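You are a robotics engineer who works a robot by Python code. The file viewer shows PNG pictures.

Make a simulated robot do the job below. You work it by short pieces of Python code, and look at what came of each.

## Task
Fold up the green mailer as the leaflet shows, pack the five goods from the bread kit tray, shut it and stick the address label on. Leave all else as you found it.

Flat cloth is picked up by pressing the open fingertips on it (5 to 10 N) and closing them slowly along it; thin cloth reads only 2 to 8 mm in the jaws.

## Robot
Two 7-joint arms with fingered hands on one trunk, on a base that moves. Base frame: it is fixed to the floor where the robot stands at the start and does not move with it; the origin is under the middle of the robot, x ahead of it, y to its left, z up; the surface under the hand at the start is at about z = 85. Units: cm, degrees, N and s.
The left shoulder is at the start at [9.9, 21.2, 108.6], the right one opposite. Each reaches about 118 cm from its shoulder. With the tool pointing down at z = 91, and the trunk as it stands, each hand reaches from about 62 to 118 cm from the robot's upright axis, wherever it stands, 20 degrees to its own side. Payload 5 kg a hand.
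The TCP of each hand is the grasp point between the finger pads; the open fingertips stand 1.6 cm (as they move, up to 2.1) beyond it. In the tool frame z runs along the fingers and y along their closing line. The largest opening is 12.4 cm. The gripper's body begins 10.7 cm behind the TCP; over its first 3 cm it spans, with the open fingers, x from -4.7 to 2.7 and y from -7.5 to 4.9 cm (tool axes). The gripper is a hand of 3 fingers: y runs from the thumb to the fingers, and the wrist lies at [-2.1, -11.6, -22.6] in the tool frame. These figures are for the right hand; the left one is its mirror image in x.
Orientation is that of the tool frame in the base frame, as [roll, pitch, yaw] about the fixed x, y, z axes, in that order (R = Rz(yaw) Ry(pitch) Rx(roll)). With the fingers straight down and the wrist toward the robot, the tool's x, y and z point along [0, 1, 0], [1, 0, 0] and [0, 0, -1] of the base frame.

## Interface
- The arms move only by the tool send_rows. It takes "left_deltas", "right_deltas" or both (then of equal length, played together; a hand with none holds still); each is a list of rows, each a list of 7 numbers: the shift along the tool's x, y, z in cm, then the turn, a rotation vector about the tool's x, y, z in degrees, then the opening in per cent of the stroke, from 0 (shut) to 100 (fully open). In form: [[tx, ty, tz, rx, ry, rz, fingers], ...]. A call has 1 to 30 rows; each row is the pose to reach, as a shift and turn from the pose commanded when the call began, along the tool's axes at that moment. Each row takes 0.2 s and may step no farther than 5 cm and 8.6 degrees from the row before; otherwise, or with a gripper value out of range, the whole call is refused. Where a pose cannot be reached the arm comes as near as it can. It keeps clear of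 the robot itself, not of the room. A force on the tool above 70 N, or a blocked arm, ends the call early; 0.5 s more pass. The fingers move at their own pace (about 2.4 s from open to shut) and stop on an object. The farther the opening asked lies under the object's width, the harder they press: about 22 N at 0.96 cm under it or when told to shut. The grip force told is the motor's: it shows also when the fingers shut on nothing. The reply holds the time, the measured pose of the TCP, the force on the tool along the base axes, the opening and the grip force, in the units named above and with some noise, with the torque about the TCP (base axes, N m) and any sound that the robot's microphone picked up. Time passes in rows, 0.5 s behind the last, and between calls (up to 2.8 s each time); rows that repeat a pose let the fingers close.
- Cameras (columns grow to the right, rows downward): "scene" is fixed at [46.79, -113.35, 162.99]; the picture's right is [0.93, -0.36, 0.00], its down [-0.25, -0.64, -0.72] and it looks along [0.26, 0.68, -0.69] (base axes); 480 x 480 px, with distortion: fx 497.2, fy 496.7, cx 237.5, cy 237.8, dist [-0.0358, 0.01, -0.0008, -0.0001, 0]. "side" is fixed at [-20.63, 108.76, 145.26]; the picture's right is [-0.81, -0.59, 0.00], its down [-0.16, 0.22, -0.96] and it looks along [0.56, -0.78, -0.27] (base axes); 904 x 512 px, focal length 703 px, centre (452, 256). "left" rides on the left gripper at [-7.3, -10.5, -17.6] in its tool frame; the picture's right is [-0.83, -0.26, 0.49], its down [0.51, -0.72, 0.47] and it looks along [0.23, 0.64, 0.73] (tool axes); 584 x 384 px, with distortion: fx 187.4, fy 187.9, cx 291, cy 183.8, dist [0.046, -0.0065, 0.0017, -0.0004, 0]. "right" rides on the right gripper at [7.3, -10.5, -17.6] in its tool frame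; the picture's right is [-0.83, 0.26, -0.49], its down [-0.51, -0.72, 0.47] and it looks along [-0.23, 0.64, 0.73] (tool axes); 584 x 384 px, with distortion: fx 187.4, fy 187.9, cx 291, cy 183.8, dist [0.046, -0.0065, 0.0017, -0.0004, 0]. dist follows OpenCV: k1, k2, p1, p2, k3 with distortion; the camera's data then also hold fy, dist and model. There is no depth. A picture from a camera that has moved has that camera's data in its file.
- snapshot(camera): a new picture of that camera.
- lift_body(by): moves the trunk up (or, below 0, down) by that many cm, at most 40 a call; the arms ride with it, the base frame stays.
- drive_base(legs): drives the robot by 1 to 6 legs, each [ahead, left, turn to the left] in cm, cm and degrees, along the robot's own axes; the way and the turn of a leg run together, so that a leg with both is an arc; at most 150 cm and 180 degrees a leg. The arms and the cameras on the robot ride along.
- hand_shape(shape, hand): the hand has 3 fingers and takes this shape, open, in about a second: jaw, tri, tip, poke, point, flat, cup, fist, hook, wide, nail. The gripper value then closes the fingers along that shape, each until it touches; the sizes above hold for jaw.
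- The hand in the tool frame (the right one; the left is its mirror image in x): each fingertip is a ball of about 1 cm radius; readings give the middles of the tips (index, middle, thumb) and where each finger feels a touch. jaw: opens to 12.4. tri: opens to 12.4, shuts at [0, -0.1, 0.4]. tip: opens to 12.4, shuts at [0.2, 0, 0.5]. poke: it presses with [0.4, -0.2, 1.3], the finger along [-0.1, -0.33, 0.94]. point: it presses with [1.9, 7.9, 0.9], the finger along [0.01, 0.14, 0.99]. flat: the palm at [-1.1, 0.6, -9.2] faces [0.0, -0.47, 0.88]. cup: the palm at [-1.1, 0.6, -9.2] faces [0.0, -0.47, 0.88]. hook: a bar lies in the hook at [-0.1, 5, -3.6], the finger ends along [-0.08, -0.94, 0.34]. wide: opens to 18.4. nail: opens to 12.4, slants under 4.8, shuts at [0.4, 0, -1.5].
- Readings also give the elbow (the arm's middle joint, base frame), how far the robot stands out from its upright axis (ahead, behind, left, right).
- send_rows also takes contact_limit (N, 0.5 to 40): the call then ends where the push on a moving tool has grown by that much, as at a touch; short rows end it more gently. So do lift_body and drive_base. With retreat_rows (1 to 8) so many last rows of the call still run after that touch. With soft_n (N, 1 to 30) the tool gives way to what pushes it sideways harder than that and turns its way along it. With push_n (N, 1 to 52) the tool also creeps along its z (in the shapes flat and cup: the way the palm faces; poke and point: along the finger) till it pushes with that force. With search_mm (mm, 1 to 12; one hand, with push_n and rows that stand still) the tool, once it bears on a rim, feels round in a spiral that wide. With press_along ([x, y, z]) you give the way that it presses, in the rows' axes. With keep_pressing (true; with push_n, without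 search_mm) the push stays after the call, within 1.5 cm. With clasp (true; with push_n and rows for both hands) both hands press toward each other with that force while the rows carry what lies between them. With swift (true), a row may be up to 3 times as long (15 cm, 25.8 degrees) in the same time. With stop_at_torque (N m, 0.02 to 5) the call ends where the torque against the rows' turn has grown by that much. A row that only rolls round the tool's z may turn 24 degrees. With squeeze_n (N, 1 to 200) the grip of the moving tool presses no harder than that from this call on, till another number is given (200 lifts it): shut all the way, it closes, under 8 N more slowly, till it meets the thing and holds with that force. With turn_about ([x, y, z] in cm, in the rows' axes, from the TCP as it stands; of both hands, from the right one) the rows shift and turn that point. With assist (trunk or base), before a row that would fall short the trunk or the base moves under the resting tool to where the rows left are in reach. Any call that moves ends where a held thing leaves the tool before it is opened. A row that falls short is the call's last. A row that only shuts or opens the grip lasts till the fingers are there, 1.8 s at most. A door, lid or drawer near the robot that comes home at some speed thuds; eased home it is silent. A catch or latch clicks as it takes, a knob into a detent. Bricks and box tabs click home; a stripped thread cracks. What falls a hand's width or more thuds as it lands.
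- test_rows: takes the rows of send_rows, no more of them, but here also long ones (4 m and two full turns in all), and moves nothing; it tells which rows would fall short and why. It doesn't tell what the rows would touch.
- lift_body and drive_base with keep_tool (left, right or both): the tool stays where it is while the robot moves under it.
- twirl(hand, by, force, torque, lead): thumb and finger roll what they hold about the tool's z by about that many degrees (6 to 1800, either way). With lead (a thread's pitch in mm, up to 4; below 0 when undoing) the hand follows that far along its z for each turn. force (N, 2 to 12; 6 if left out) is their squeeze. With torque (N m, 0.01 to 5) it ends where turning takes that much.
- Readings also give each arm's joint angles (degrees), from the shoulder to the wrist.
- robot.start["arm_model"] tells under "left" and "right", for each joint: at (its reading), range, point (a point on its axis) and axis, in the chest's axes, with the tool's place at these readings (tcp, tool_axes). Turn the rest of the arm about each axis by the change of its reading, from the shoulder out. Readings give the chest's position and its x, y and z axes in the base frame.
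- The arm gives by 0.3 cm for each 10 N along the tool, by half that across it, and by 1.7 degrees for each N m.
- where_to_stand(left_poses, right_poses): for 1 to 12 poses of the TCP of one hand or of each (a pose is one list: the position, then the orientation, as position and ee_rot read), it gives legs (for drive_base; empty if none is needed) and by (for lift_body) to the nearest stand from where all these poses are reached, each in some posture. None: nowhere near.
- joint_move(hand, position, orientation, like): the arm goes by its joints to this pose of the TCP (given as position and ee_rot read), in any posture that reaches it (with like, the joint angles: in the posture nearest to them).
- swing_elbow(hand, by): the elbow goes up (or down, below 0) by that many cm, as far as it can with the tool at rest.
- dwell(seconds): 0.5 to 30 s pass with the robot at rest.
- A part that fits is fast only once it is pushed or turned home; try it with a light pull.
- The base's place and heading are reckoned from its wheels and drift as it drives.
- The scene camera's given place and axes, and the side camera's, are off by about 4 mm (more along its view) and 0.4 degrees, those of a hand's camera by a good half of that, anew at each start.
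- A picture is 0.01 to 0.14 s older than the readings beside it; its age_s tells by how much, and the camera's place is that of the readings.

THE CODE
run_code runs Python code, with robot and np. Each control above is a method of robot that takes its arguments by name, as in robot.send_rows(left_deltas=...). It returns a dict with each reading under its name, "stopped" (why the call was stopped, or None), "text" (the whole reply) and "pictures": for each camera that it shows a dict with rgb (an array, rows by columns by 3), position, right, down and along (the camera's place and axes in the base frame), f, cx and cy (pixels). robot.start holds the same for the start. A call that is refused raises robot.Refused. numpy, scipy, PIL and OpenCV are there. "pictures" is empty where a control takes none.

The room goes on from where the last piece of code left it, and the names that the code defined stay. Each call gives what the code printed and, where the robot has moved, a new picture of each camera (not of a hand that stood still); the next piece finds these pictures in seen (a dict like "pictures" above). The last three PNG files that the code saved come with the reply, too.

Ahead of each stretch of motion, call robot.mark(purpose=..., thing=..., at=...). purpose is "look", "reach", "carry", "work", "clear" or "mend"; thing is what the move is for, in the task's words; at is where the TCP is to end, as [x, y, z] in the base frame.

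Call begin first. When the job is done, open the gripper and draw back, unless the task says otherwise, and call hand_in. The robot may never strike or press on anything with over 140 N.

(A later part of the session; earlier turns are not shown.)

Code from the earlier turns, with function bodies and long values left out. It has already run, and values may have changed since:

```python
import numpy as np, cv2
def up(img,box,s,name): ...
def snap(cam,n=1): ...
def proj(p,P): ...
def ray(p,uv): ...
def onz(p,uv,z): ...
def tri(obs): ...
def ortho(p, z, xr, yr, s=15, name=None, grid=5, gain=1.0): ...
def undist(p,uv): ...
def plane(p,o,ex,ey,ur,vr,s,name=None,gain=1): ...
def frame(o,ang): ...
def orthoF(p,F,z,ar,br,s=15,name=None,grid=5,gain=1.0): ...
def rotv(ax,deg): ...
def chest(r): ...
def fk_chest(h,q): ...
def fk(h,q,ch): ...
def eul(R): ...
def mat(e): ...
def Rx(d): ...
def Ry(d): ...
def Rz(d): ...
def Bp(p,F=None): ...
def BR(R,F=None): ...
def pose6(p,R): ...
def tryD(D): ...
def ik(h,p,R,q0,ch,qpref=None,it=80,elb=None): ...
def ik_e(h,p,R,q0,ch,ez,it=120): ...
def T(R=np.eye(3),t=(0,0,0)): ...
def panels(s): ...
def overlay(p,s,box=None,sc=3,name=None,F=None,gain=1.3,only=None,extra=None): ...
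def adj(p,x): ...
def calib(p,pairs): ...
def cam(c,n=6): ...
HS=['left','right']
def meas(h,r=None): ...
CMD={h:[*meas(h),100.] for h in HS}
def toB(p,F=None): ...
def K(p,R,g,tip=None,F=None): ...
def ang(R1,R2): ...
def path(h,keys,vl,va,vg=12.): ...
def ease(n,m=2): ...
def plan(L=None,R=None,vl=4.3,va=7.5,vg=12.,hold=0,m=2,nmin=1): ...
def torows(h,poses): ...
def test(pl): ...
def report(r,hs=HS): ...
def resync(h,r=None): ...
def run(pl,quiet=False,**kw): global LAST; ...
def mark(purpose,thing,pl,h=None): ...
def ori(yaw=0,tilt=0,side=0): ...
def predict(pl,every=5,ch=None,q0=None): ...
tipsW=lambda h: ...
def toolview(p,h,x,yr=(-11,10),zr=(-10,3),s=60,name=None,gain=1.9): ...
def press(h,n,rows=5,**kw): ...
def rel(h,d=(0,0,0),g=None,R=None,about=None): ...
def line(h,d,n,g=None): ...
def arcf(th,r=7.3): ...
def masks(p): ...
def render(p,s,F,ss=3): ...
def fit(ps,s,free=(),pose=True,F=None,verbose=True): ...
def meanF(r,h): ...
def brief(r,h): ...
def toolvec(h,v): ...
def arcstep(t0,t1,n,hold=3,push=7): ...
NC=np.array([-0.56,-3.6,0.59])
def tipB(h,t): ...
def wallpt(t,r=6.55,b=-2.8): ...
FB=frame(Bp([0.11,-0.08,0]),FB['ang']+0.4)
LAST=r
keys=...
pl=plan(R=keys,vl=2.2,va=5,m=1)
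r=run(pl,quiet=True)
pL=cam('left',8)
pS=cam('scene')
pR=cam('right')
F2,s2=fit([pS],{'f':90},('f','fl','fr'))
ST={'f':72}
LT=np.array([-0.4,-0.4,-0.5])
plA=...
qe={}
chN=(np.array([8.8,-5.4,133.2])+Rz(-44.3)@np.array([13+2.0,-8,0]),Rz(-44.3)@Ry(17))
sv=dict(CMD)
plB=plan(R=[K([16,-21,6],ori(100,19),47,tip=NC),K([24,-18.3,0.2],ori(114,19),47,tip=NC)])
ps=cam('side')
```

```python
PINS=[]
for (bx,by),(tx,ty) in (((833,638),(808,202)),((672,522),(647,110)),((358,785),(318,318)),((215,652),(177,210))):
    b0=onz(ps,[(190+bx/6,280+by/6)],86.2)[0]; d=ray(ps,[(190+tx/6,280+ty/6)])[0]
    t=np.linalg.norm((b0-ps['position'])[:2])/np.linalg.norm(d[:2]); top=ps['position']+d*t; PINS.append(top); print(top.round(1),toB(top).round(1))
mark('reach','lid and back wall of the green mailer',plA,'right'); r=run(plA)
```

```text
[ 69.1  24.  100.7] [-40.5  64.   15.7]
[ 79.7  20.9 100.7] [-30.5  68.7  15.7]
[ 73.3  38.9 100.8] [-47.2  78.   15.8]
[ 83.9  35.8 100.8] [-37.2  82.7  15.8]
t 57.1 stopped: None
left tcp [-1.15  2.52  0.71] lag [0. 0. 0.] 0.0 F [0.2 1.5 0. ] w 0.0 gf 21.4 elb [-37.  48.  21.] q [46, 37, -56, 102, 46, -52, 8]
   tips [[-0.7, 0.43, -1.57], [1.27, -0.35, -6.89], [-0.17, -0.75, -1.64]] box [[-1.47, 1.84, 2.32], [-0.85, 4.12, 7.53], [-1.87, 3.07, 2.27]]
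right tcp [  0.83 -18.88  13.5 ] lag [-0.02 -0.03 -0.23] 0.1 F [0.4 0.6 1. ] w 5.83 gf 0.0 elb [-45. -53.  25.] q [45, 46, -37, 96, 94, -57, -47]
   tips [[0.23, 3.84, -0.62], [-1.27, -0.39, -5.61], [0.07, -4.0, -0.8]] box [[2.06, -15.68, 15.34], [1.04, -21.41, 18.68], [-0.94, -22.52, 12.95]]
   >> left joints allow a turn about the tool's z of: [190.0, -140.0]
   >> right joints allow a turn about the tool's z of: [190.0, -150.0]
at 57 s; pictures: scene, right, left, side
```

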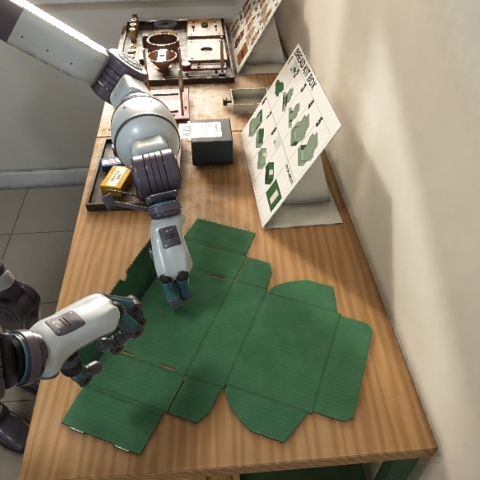

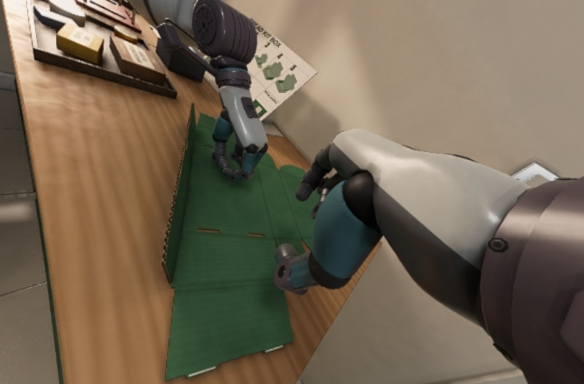

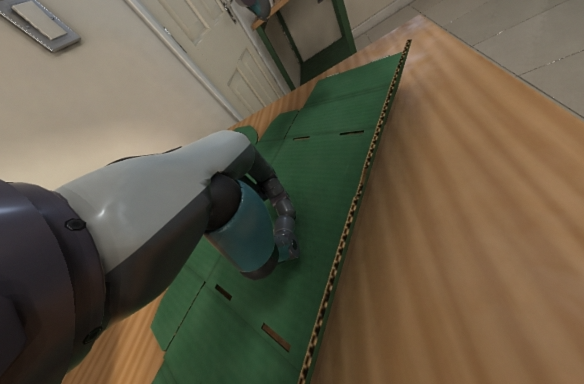

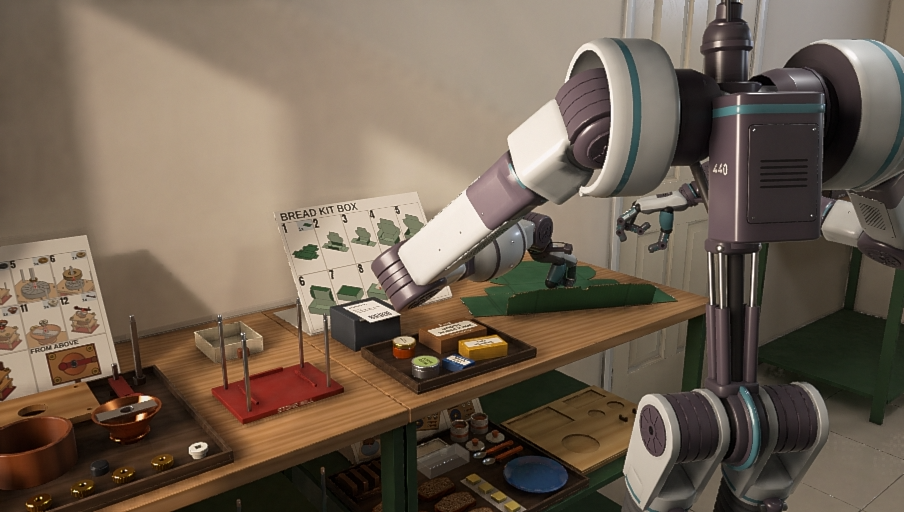

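```python
pL0=cam('left',8); pR0=cam('right',8)
print('before'); Fa=[fit([p],ST,())[0] for p in (pL0,pR0)]
robot.mark(purpose='reach',thing='lid and back wall of the green mailer',at=[round(float(x),1) for x in meas('right')[0]])
r=robot.drive_base(legs=[[14,-8,0]],keep_tool='both'); LAST=r
for h in HS: resync(h)
report(r); print(r['robot x, y, heading'],r['chest position'])
pL=cam('left',8); pR=cam('right',8); pS=cam('scene')
print('after'); Fb=[fit([p],ST,())[0] for p in (pL,pR,pS)]
overlay(pL,ST,(130,0,584,384),2.5,'b.png',gain=1.7); overlay(pR,ST,(130,80,420,384),3,'a.png',gain=1.7)
```

```text
before
shift [ 0.19 -0.13] turn 0.62 {} cost 2516
shift [0.34 0.05] turn -0.16 {} cost 204
t 63.4 stopped: None
left tcp [-1.22  2.62  0.71] lag [0. 0. 0.] 0.0 F [ 0.1  0.8 -0.2] w 0.0 gf 21.9 elb [-34.  50.  25.] q [33, 53, -53, 121, 41, -48, 14]
   tips [[-0.7, 0.43, -1.57], [1.27, -0.35, -6.89], [-0.17, -0.75, -1.64]] box [[-1.54, 1.95, 2.32], [-0.93, 4.25, 7.53], [-1.94, 3.18, 2.27]]
right tcp [  0.83 -18.64  13.43] lag [0. 0. 0.] 0.0 F [-0.7  1.2  0.5] w 5.83 gf 0.1 elb [-38. -65.  25.] q [35, 52, -39, 119, 80, -48, -28]
   tips [[0.23, 3.84, -0.62], [-1.27, -0.39, -5.61], [0.07, -4.0, -0.8]] box [[2.06, -15.43, 15.27], [1.06, -21.17, 18.61], [-0.93, -22.28, 12.88]]
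[13.47, -21.07, -44.3] [12.64, -20.3, 137.4]
after
shift [-0. -0.] turn 0.13 {} cost 2262
shift [0.13 0.17] turn -0.13 {} cost 226
shift [0.05 0.  ] turn 0.02 {} cost 149
at 64 s; pictures: scene, side, b.png, a.png
```

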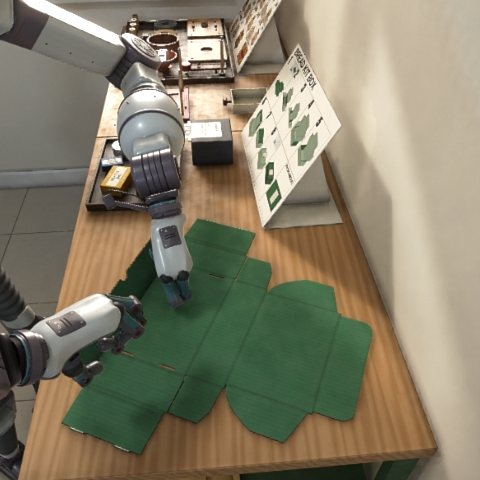

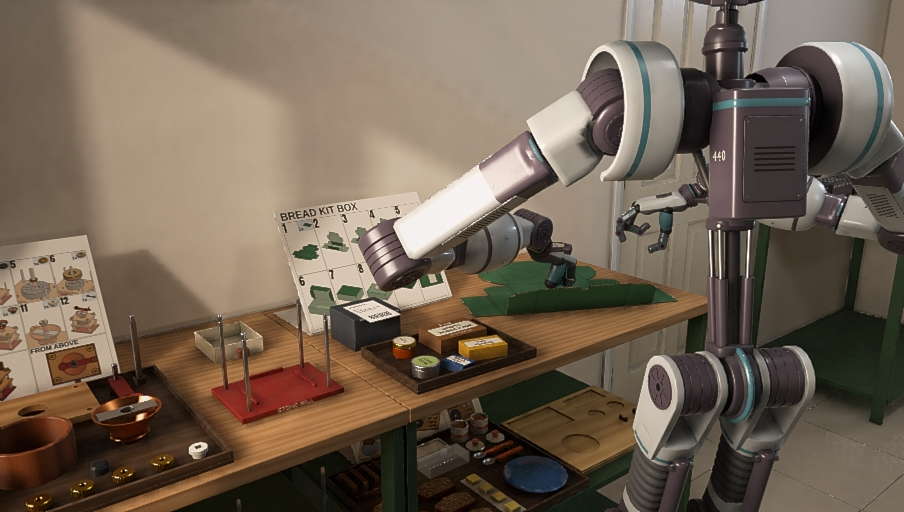

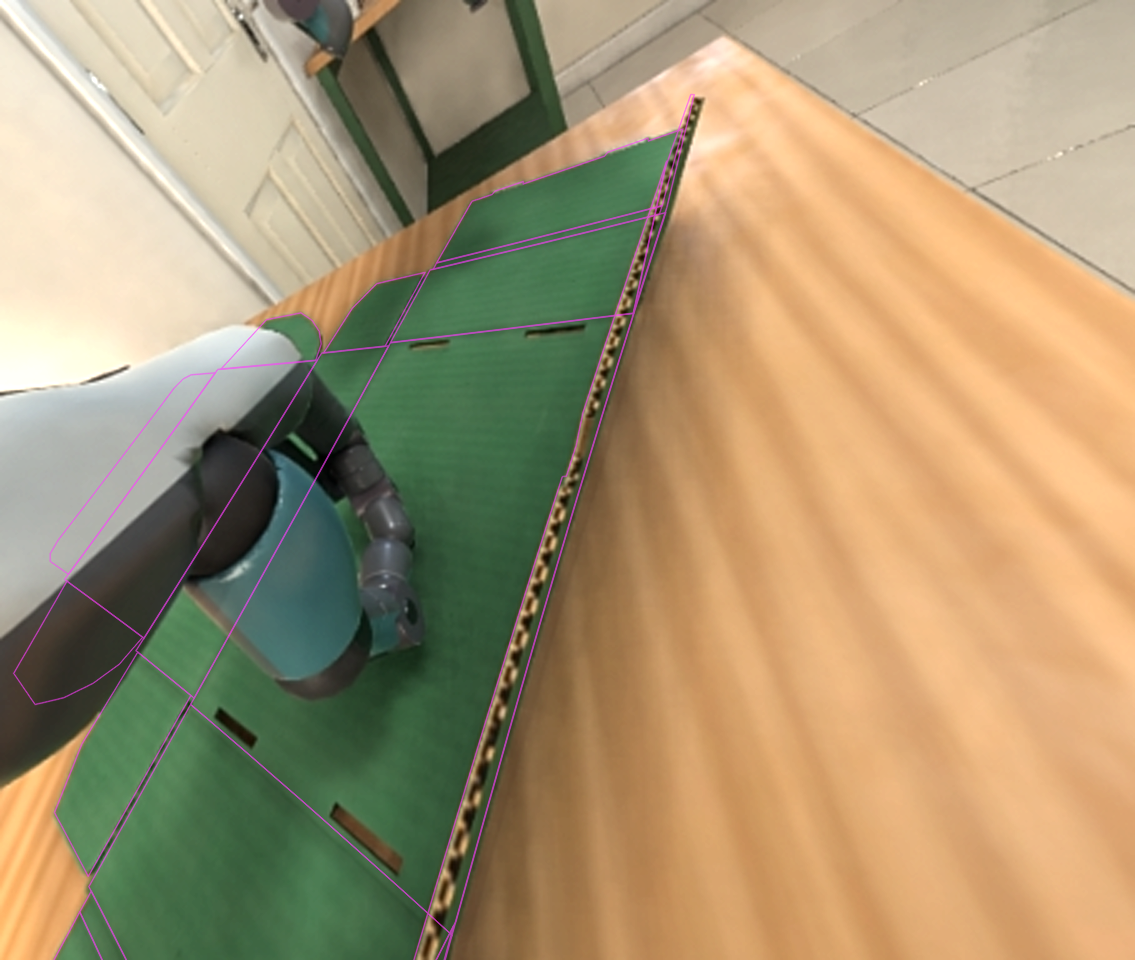

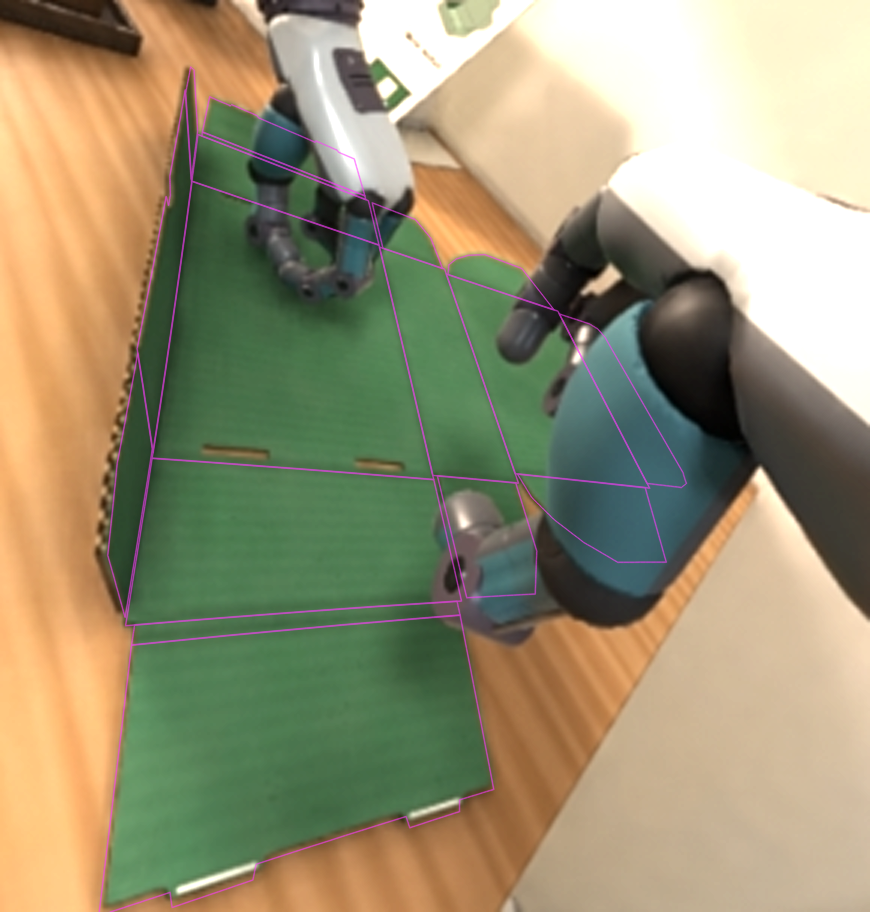

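```python
Rd=ori(117,19)
pl=plan(L=[K([-1.5,2.5,0.8],ori(-48,6),0,tip=LT)],R=[K([16,-20.5,6],ori(100,19),47,tip=NC),K([24,-18.6,0.6],Rd,47,tip=NC)]); predict(pl,20); test(pl)
mark('reach','lid and back wall of the green mailer',pl,'right'); r=run(pl,quiet=True)
robot.mark(purpose='work',thing='hold the green mailer down',at=[round(float(x),1) for x in Bp([-1.2,2.5,-0.4])])
r=press('left',30,4,keep_pressing=True,quiet=True); brief(r,'left'); brief(r,'right'); print(tipB('right',NC))
pR=cam('right',8); pS=cam('scene'); F2,_=fit([pR],ST,()); overlay(pR,ST,(0,0,420,384),2.6,'a.png',gain=1.6)
```

```text
left 8 tcp [-0.9  2.4  0.3] q [ 33.  53. -53. 121.  40. -47.  14.] elb [-34.  50.  24.] wr [-9. 14. 22.] 
right 8 tcp [ 22.  -16.    2.3] q [  70.   10.  -53.   28.  103.  -97. -109.] elb [-10. -36.  31.] wr [ 32. -31.  20.] 
n 9 test: every row is in reach
left fingertips at the last pose, as now bent (base frame): [[57.4, -48.9, 87.0], [59.4, -47.5, 92.2], [58.0, -47.5, 87.0]]
right fingertips at the last pose, as now bent (base frame): [[63.8, -74.0, 89.3], [63.8, -79.9, 92.6], [62.0, -81.3, 86.9]]
left tcp [-0.8   2.33 -0.47] F [-3.4  6.4 28. ] mean [-1.39  3.09 15.32] idx [-1.14, 1.7, 1.2] thumb [-1.45, 2.98, 1.2] touch None w 0.0  []
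right tcp [ 21.8  -15.96   2.33] F [0.2 0.1 0.4] mean [-0.21 -0.16 -0.27] idx [20.03, -13.02, 4.17] thumb [23.58, -19.59, 1.78] touch None w 5.83  []
[ 23.76954942 -18.55938304   0.59646104]
shift [-0.06  0.18] turn 0.21 {} cost 191
at 70 s; pictures: scene, right, left, side, a.png
```

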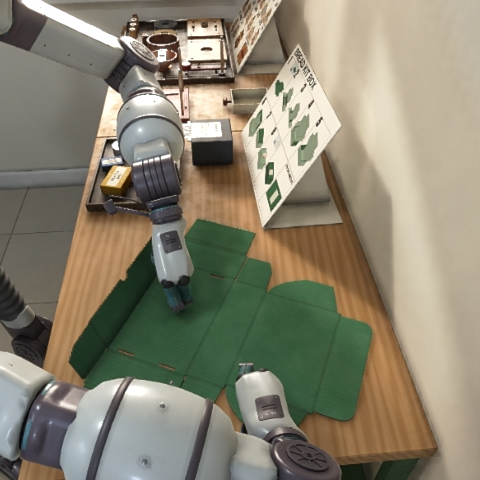

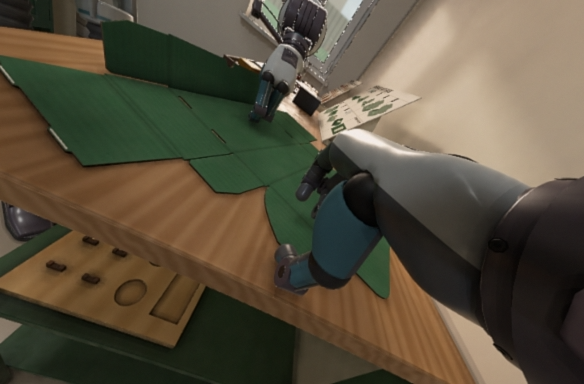

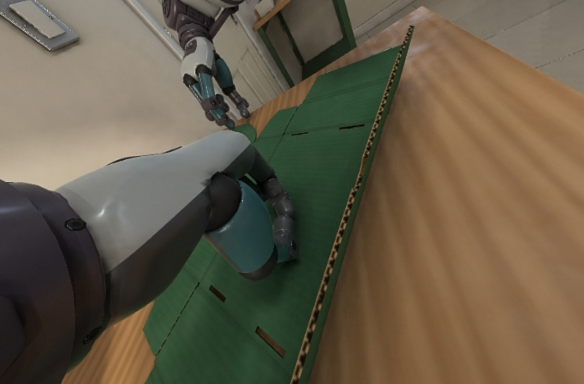

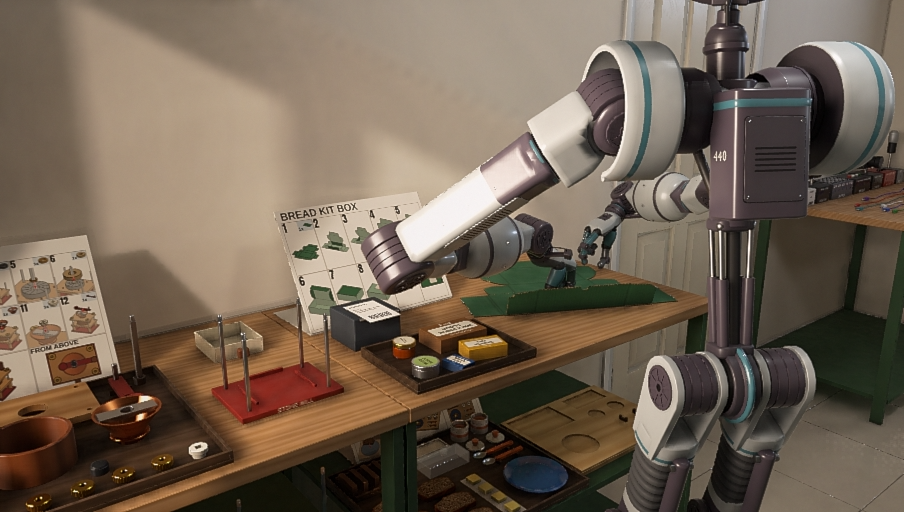

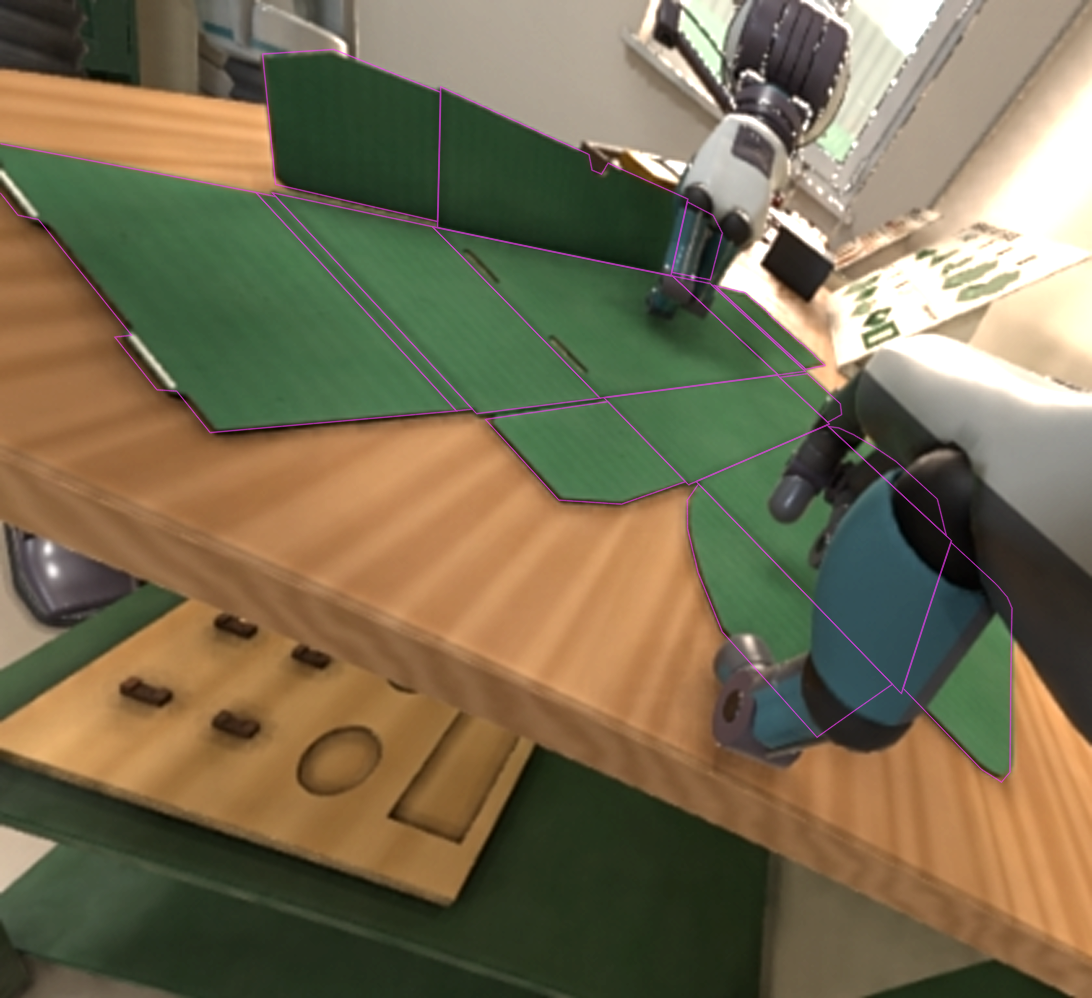

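```python
resync('right')
pl={'right':[K([23.8,b,z],Rd,47,tip=NC) for b,z in ((-18.4,0.2),(-18.1,-0.15),(-17.8,-0.22),(-17.5,-0.22),(-17.2,-0.22),(-17.0,-0.22),(-16.8,-0.22),(-16.8,-0.22),(-16.8,-0.22),(-16.8,-0.22))]}
mark('work','lid and back wall of the green mailer',pl); r=run(pl,quiet=True); brief(r,'right'); brief(r,'left'); print(tipB('right',NC),r['right_fingertips'])
pR=cam('right',8); F2,_=fit([pR],ST,()); overlay(pR,ST,(230,190,400,320),6,'a.png',gain=1.8)
```

```text
right tcp [ 22.01 -14.44   1.78] F [-2.  -5.8  5.1] mean [-0.86 -5.44  5.19] idx [20.28, -11.46, 3.59] thumb [23.67, -18.26, 1.13] touch [None, None, [-0.35, -3.74, 0.6]] w 5.86  []
left tcp [-0.77  2.32 -0.48] F [-4.5  5.5 26.8] mean [-3.62  6.49 28.32] idx [-1.11, 1.68, 1.19] thumb [-1.42, 2.96, 1.19] touch None w 0.0  []
[ 23.94625688 -17.08069161   0.06869523] [[0.23, 3.84, -0.62], [-1.27, -0.39, -5.61], [0.22, -4.14, -0.71]]
shift [0.04 0.06] turn 0.22 {} cost 413
at 72 s; pictures: scene, right, side, a.png
```

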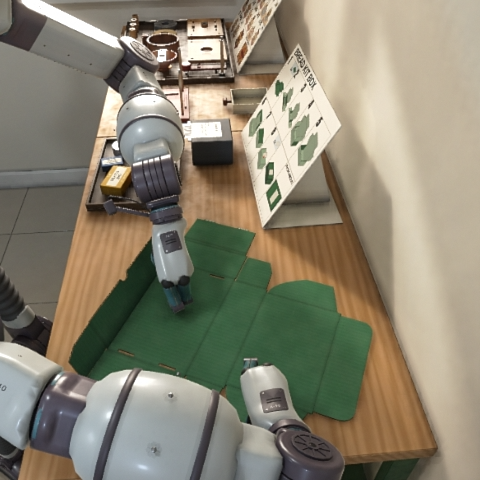

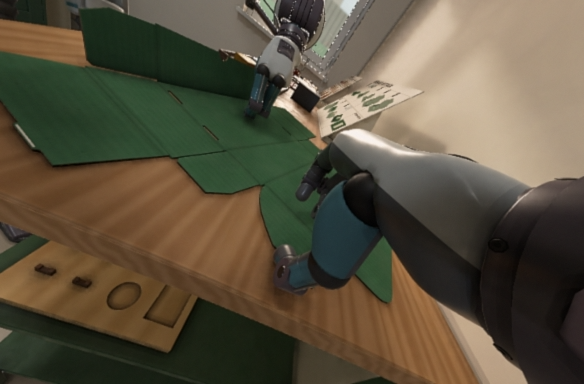

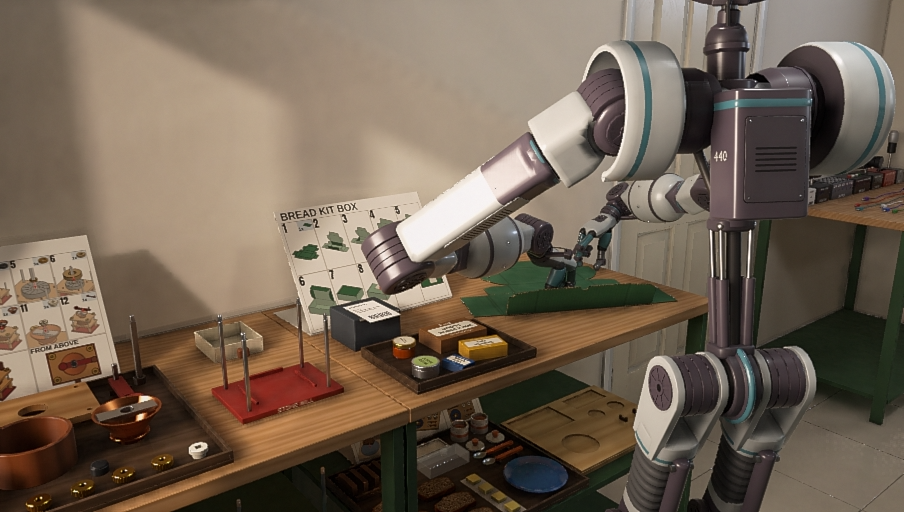

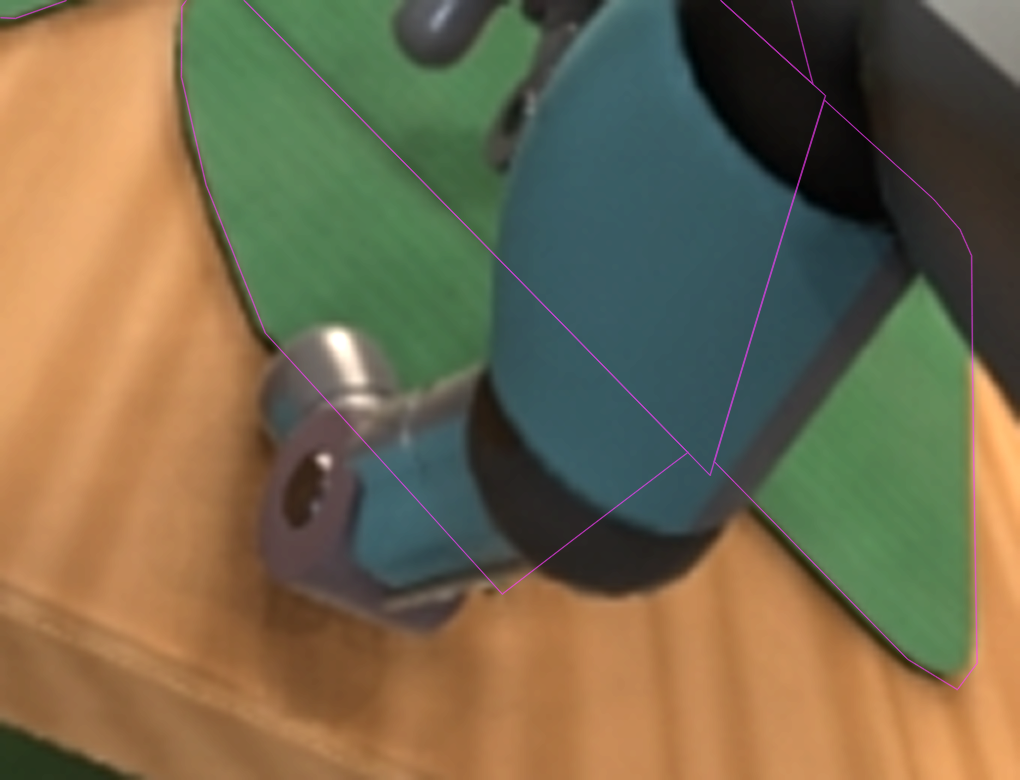

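```python
def lidkey(t,b=None,r=15.9):
    tt=np.radians(t); b=np.interp(t,[0,15,60,115],[-16.8,-16.5,-16.25,-16.1]) if b is None else b
    return K([7.9+r*np.cos(tt),b,r*np.sin(tt)],Ry(-0.55*t)@ori(117,np.interp(t,[0,4,38,115],[19,19,42,42])),47,tip=NC)
sv=dict(CMD); full=plan(R=[lidkey(t) for t in (2,8,16,30,45,60,80,100,112)],vl=2,va=6); predict(full,6); test(full)
pl={'right':[lidkey(t) for t in (0.7,2.5,5.5,9,13,17,21,25,28.5,30,30,30,30)]}
mark('work','lid and back wall of the green mailer',pl); r=run(pl,quiet=True); brief(r,'right'); brief(r,'left'); print(tipB('right',NC),r['right_fingertips'])
pR=cam('right',8); s_=dict(ST,b=22,lid=8,dr=8); overlay(pR,s_,(0,0,440,384),2.5,'a.png',gain=1.6)
```

```text
right 5 tcp [ 19.1 -14.4  10.4] q [  61.   19.  -42.   54.  110.  -96. -108.] elb [-16. -43.  26.] wr [ 28. -34.  25.] 
right 11 tcp [  9.7 -14.4  16.4] q [  48.   32.  -36.   90.  108.  -85. -108.] elb [-25. -53.  22.] wr [ 14. -35.  31.] 
right 17 tcp [ -0.7 -14.3  15. ] q [  32.   42.  -31.  115.   99.  -71. -118.] elb [-37. -59.  19.] wr [ -2. -34.  30.] 
right 18 tcp [ -1.3 -14.3  14.7] q [  31.   42.  -31.  116.   98.  -70. -119.] elb [-38. -59.  19.] wr [ -3. -34.  30.] 
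n 19 test: every row is in reach
right fingertips at the last pose, as now bent (base frame): [[45.9, -57.1, 100.2], [43.5, -61.8, 104.4], [46.8, -65.1, 100.1]]
right tcp [ 19.57 -14.57  10.21] F [ 1.3 -0.1 -0.7] mean [ 0.12 -0.33  0.09] idx [17.41, -12.24, 12.47] thumb [21.6, -17.86, 8.97] touch None w 5.83  []
left tcp [-0.56  2.34 -0.37] F [-3.8  3.4 28.5] mean [-2.72  4.25 28.58] idx [-0.9, 1.71, 1.3] thumb [-1.21, 2.99, 1.3] touch None w 0.0  []
[ 21.89568658 -16.58345324   8.16866197] [[0.23, 3.84, -0.62], [-1.27, -0.39, -5.61], [0.07, -3.99, -0.75]]
at 76 s; pictures: scene, right, side, a.png
```

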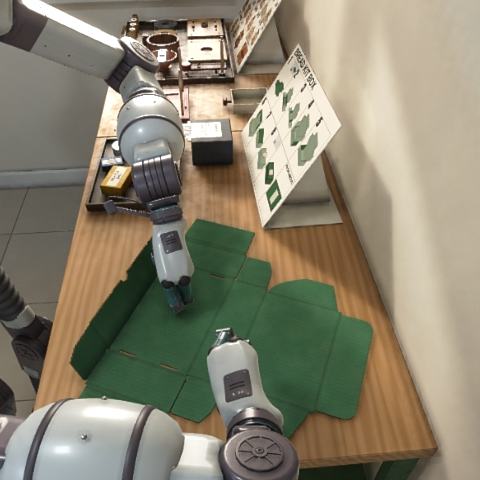

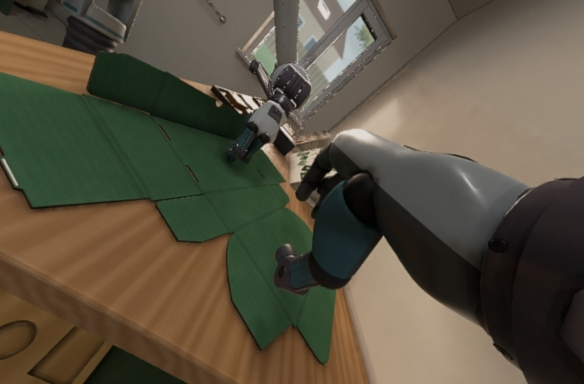

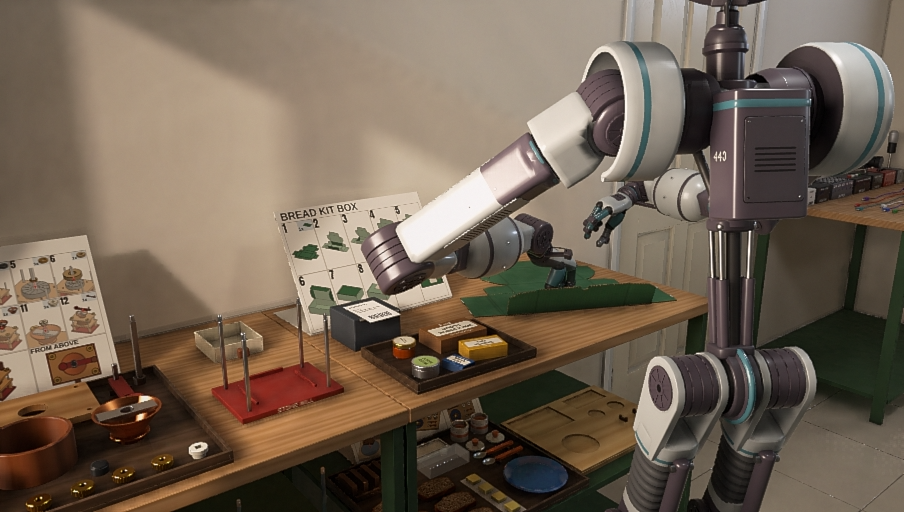

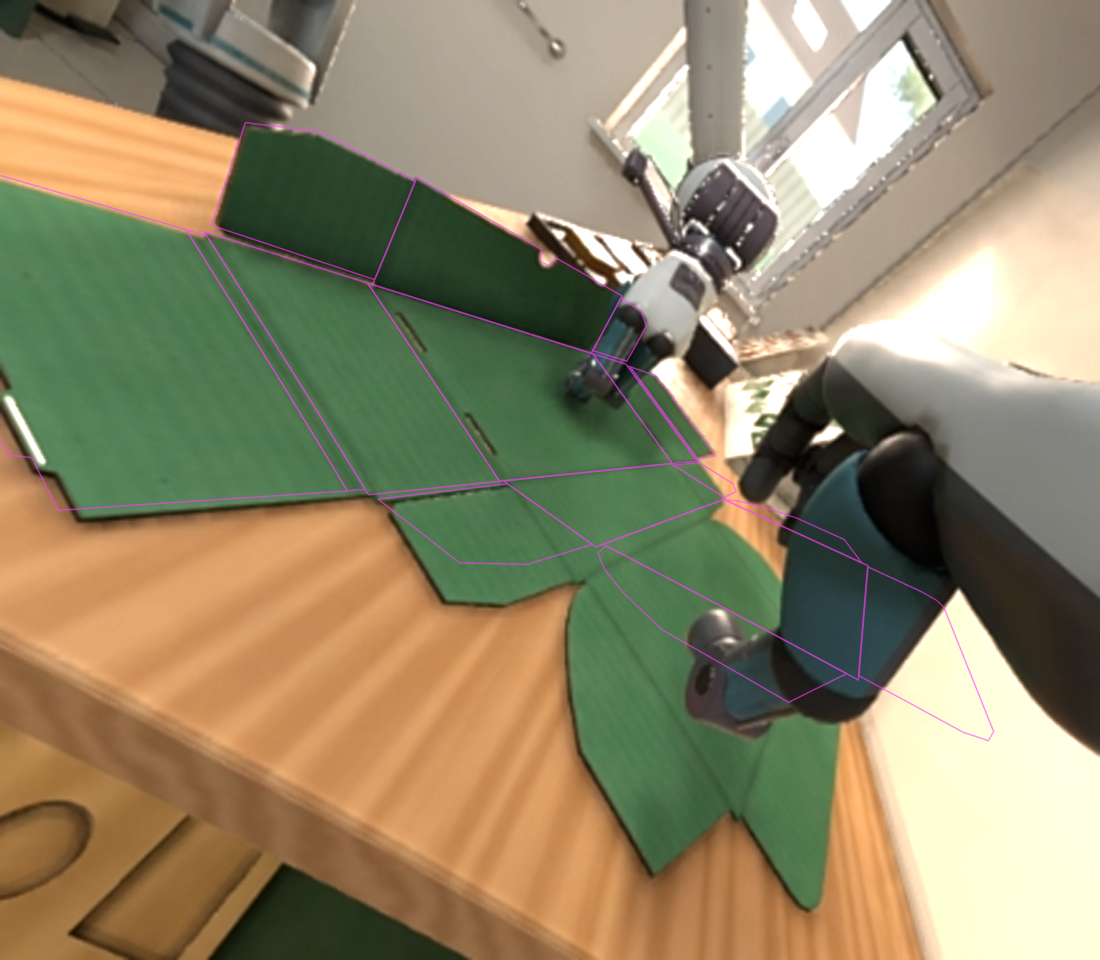

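```python
pR=cam('right',12); pS=cam('scene',10); pD=cam('side',8)
F2,s2=fit([pR,pS],ST,('b','lid','dr','tuck','br'))
fit([pS],ST,()); fit([pR],ST,())
overlay(pR,s2,(0,0,440,384),2.5,'a.png',gain=1.6,F=F2)
for uv in [(20,478),(437,452),(420,455),(100,470)]: print(toB(onz(pS,[uv],85)[0]).round(1))
```

```text
shift [0.12 0.21] turn 0.56 {'b': np.float64(-1.4), 'lid': np.float64(1.5), 'dr': np.float64(3.2), 'tuck': np.float64(1.7), 'br': np.float64(1.5)} cost 473
shift [ 0.19 -0.07] turn 0.74 {} cost 150
shift [0.06 0.23] turn 0.77 {} cost 245
[ -7.8 -37.1   0. ]
[ 51.  -10.5   0. ]
[ 48.5 -12.    0. ]
[  2.9 -31.7   0. ]
at 76 s; pictures: a.png
```

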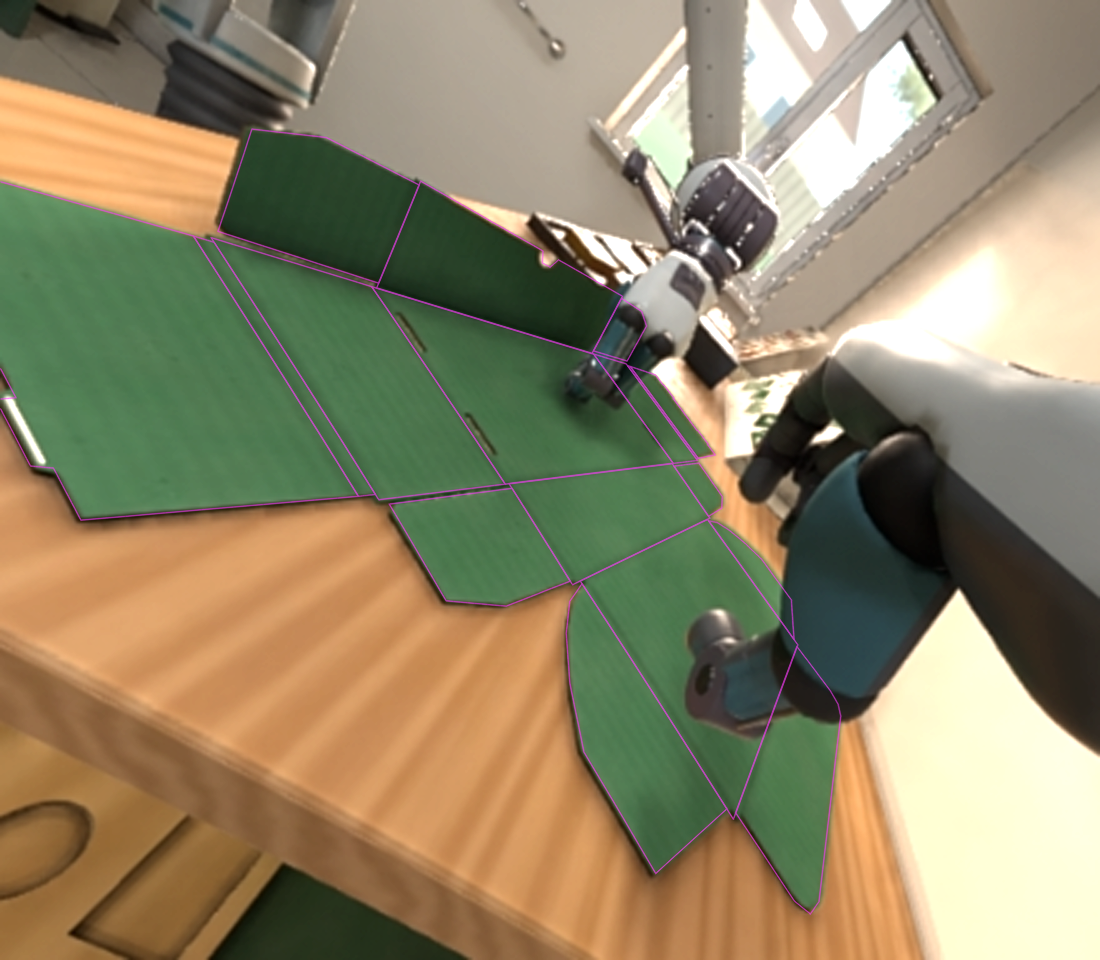

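```python
FB=frame(Bp([0.1,0.1,0]),FB['ang']+0.75)
resync('right'); Rd=ori(120,19)
pl=plan(R=[K([23.6,-18.3,2.5],Rd,47,tip=NC),K([23.8,-18.2,0.2],Rd,47,tip=NC)],vl=2.5,m=1)
pl['right']+=[K([23.8,b,z],Rd,47,tip=NC) for b,z in ((-18.0,-0.15),(-17.7,-0.22),(-17.4,-0.22),(-17.1,-0.22),(-16.9,-0.22),(-16.7,-0.22),(-16.7,-0.22),(-16.7,-0.22))]
mark('mend','lid and back wall of the green mailer',pl); r=run(pl,quiet=True); brief(r,'right'); print(tipB('right',NC))
pl={'right':[K([23.8,b,z],Rd,47,tip=NC) for b,z in ((-16.7,0.0),(-16.68,0.3),(-16.64,0.7),(-16.58,1.1),(-16.5,1.5),(-16.5,1.5),(-16.5,1.5),(-16.5,1.5))]}
mark('work','lid and back wall of the green mailer',pl); r=run(pl,quiet=True); brief(r,'right'); brief(r,'left'); print(tipB('right',NC))
pR=cam('right',12); pS=cam('scene',6); F2,s2=fit([pR,pS],dict(ST,b=2,lid=2,dr=5),('b','lid','dr')); overlay(pR,s2,(100,40,440,384),3,'a.png',gain=1.6,F=F2)
```

```text
right tcp [ 21.97 -14.47   1.86] F [-3.5 -9.  10.5] mean [-3.27 -8.56 10.42] idx [20.08, -11.58, 3.66] thumb [23.63, -18.12, 1.42] touch [None, None, [-0.13, -3.76, 0.46]] w 5.83  []
[ 24.03936324 -17.01459595   0.16752166]
right tcp [ 21.96 -14.15   3.07] F [ 6.4 -5.6  0. ] mean [ 5.31 -6.11  0.15] idx [20.05, -11.28, 4.89] thumb [23.98, -17.69, 2.55] touch [None, None, [-0.26, -3.78, 0.28]] w 5.84  []
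left tcp [-0.62  2.12 -0.43] F [-2.5  6.6 31.3] mean [-2.55  6.46 31.02] idx [-0.93, 1.4, 1.11] thumb [-1.31, 2.86, 1.36] touch None w 0.0  []
[ 24.05533151 -16.65886097   1.35791916]
shift [0.22 0.09] turn 1.16 {'b': np.float64(0.2), 'lid': np.float64(2.2), 'dr': np.float64(9.8)} cost 379
at 81 s; pictures: scene, right, side, a.png
```

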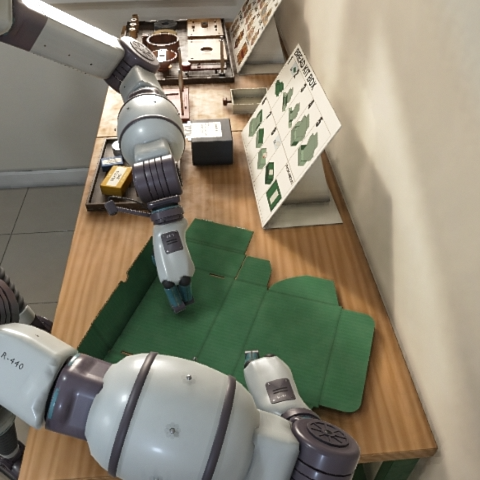

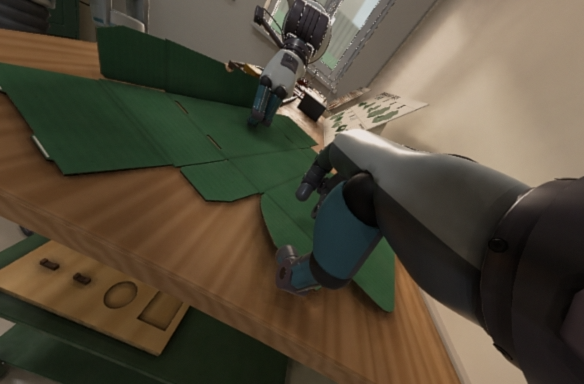

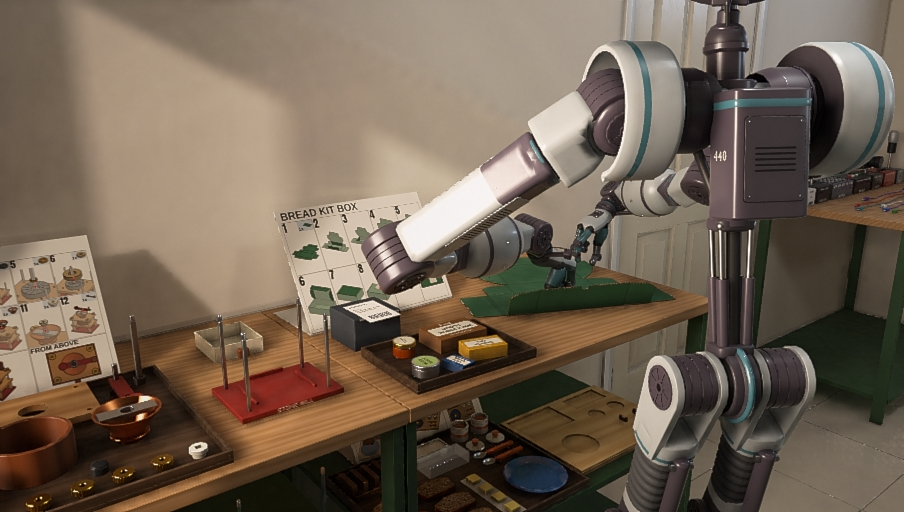

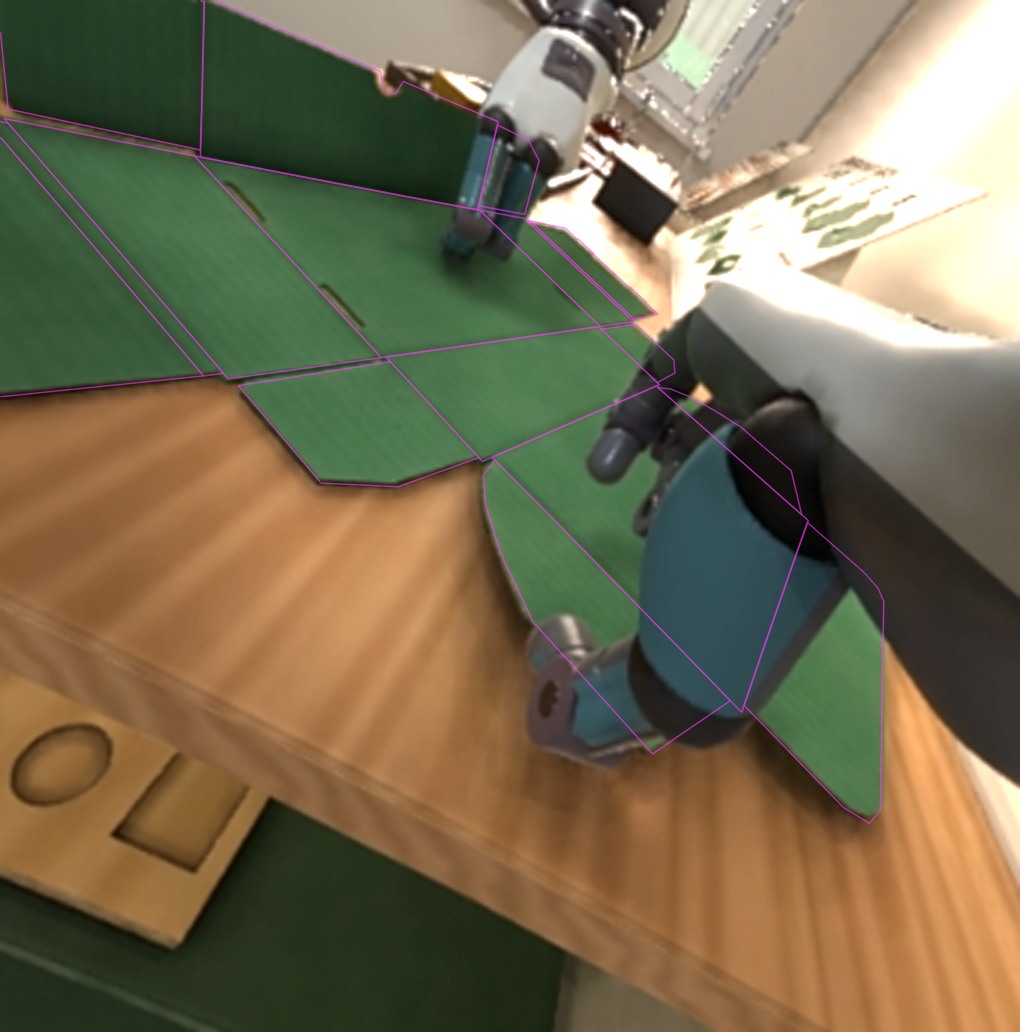

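```python
Rw_now=CMD['right'][1]; FB=frame(Bp([0.2,0.09,0]),FB['ang']+1.16)
c=toB(CMD['right'][0]+Rw_now@NC); print(c)
a0=c[0]; r0=np.hypot(c[1]+11.15,c[2]-0.15); print(r0)
def dpt(t,r,a=None): t=np.radians(t); return [a0 if a is None else a,-11.15-r*np.cos(t),0.15+r*np.sin(t)]
pl={'right':[K(dpt(t,rr),ori(y,19),47,tip=NC) for t,rr,y in ((16,r0,119),(21,r0-.03,119),(27,r0-.06,119),(33,r0-.1,118),(39,r0-.12,117),(45,r0-.14,115),(51,r0-.15,113),(55,r0-.15,112),(55,r0-.15,112),(55,r0-.15,112),(55,r0-.15,112))]}
mark('work','lid and back wall of the green mailer',pl); r=run(pl,quiet=True); brief(r,'right'); brief(r,'left'); print(tipB('right',NC))
pR=cam('right',12); pS=cam('scene',6); F2,s2=fit([pR,pS],dict(ST,b=0,lid=0,dr=55),('b','lid','dr')); overlay(pR,s2,(100,40,440,384),3,'a.png',gain=1.6,F=F2)
```

```text
[ 23.25930823 -17.06436875   1.5       ]
6.066486436251131
right tcp [ 21.72 -11.85   6.56] F [ 2.1 -3.3  2.2] mean [ 1.04 -3.25  2.23] idx [20.22, -8.75, 8.38] thumb [23.07, -15.48, 6.09] touch [None, None, [-0.24, -3.66, 0.32]] w 5.84  []
left tcp [-0.79  2.04 -0.43] F [-0.9  4.7 29.7] mean [-0.49  5.11 29.25] idx [-1.11, 1.33, 1.11] thumb [-1.47, 2.81, 1.36] touch None w 0.0  []
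[ 23.44730746 -14.62361241   4.84328567]
shift [0.07 0.02] turn 0.09 {'b': np.float64(-1.2), 'lid': np.float64(1.3), 'dr': np.float64(58.2)} cost 597
at 83 s; pictures: scene, right, side, a.png
```

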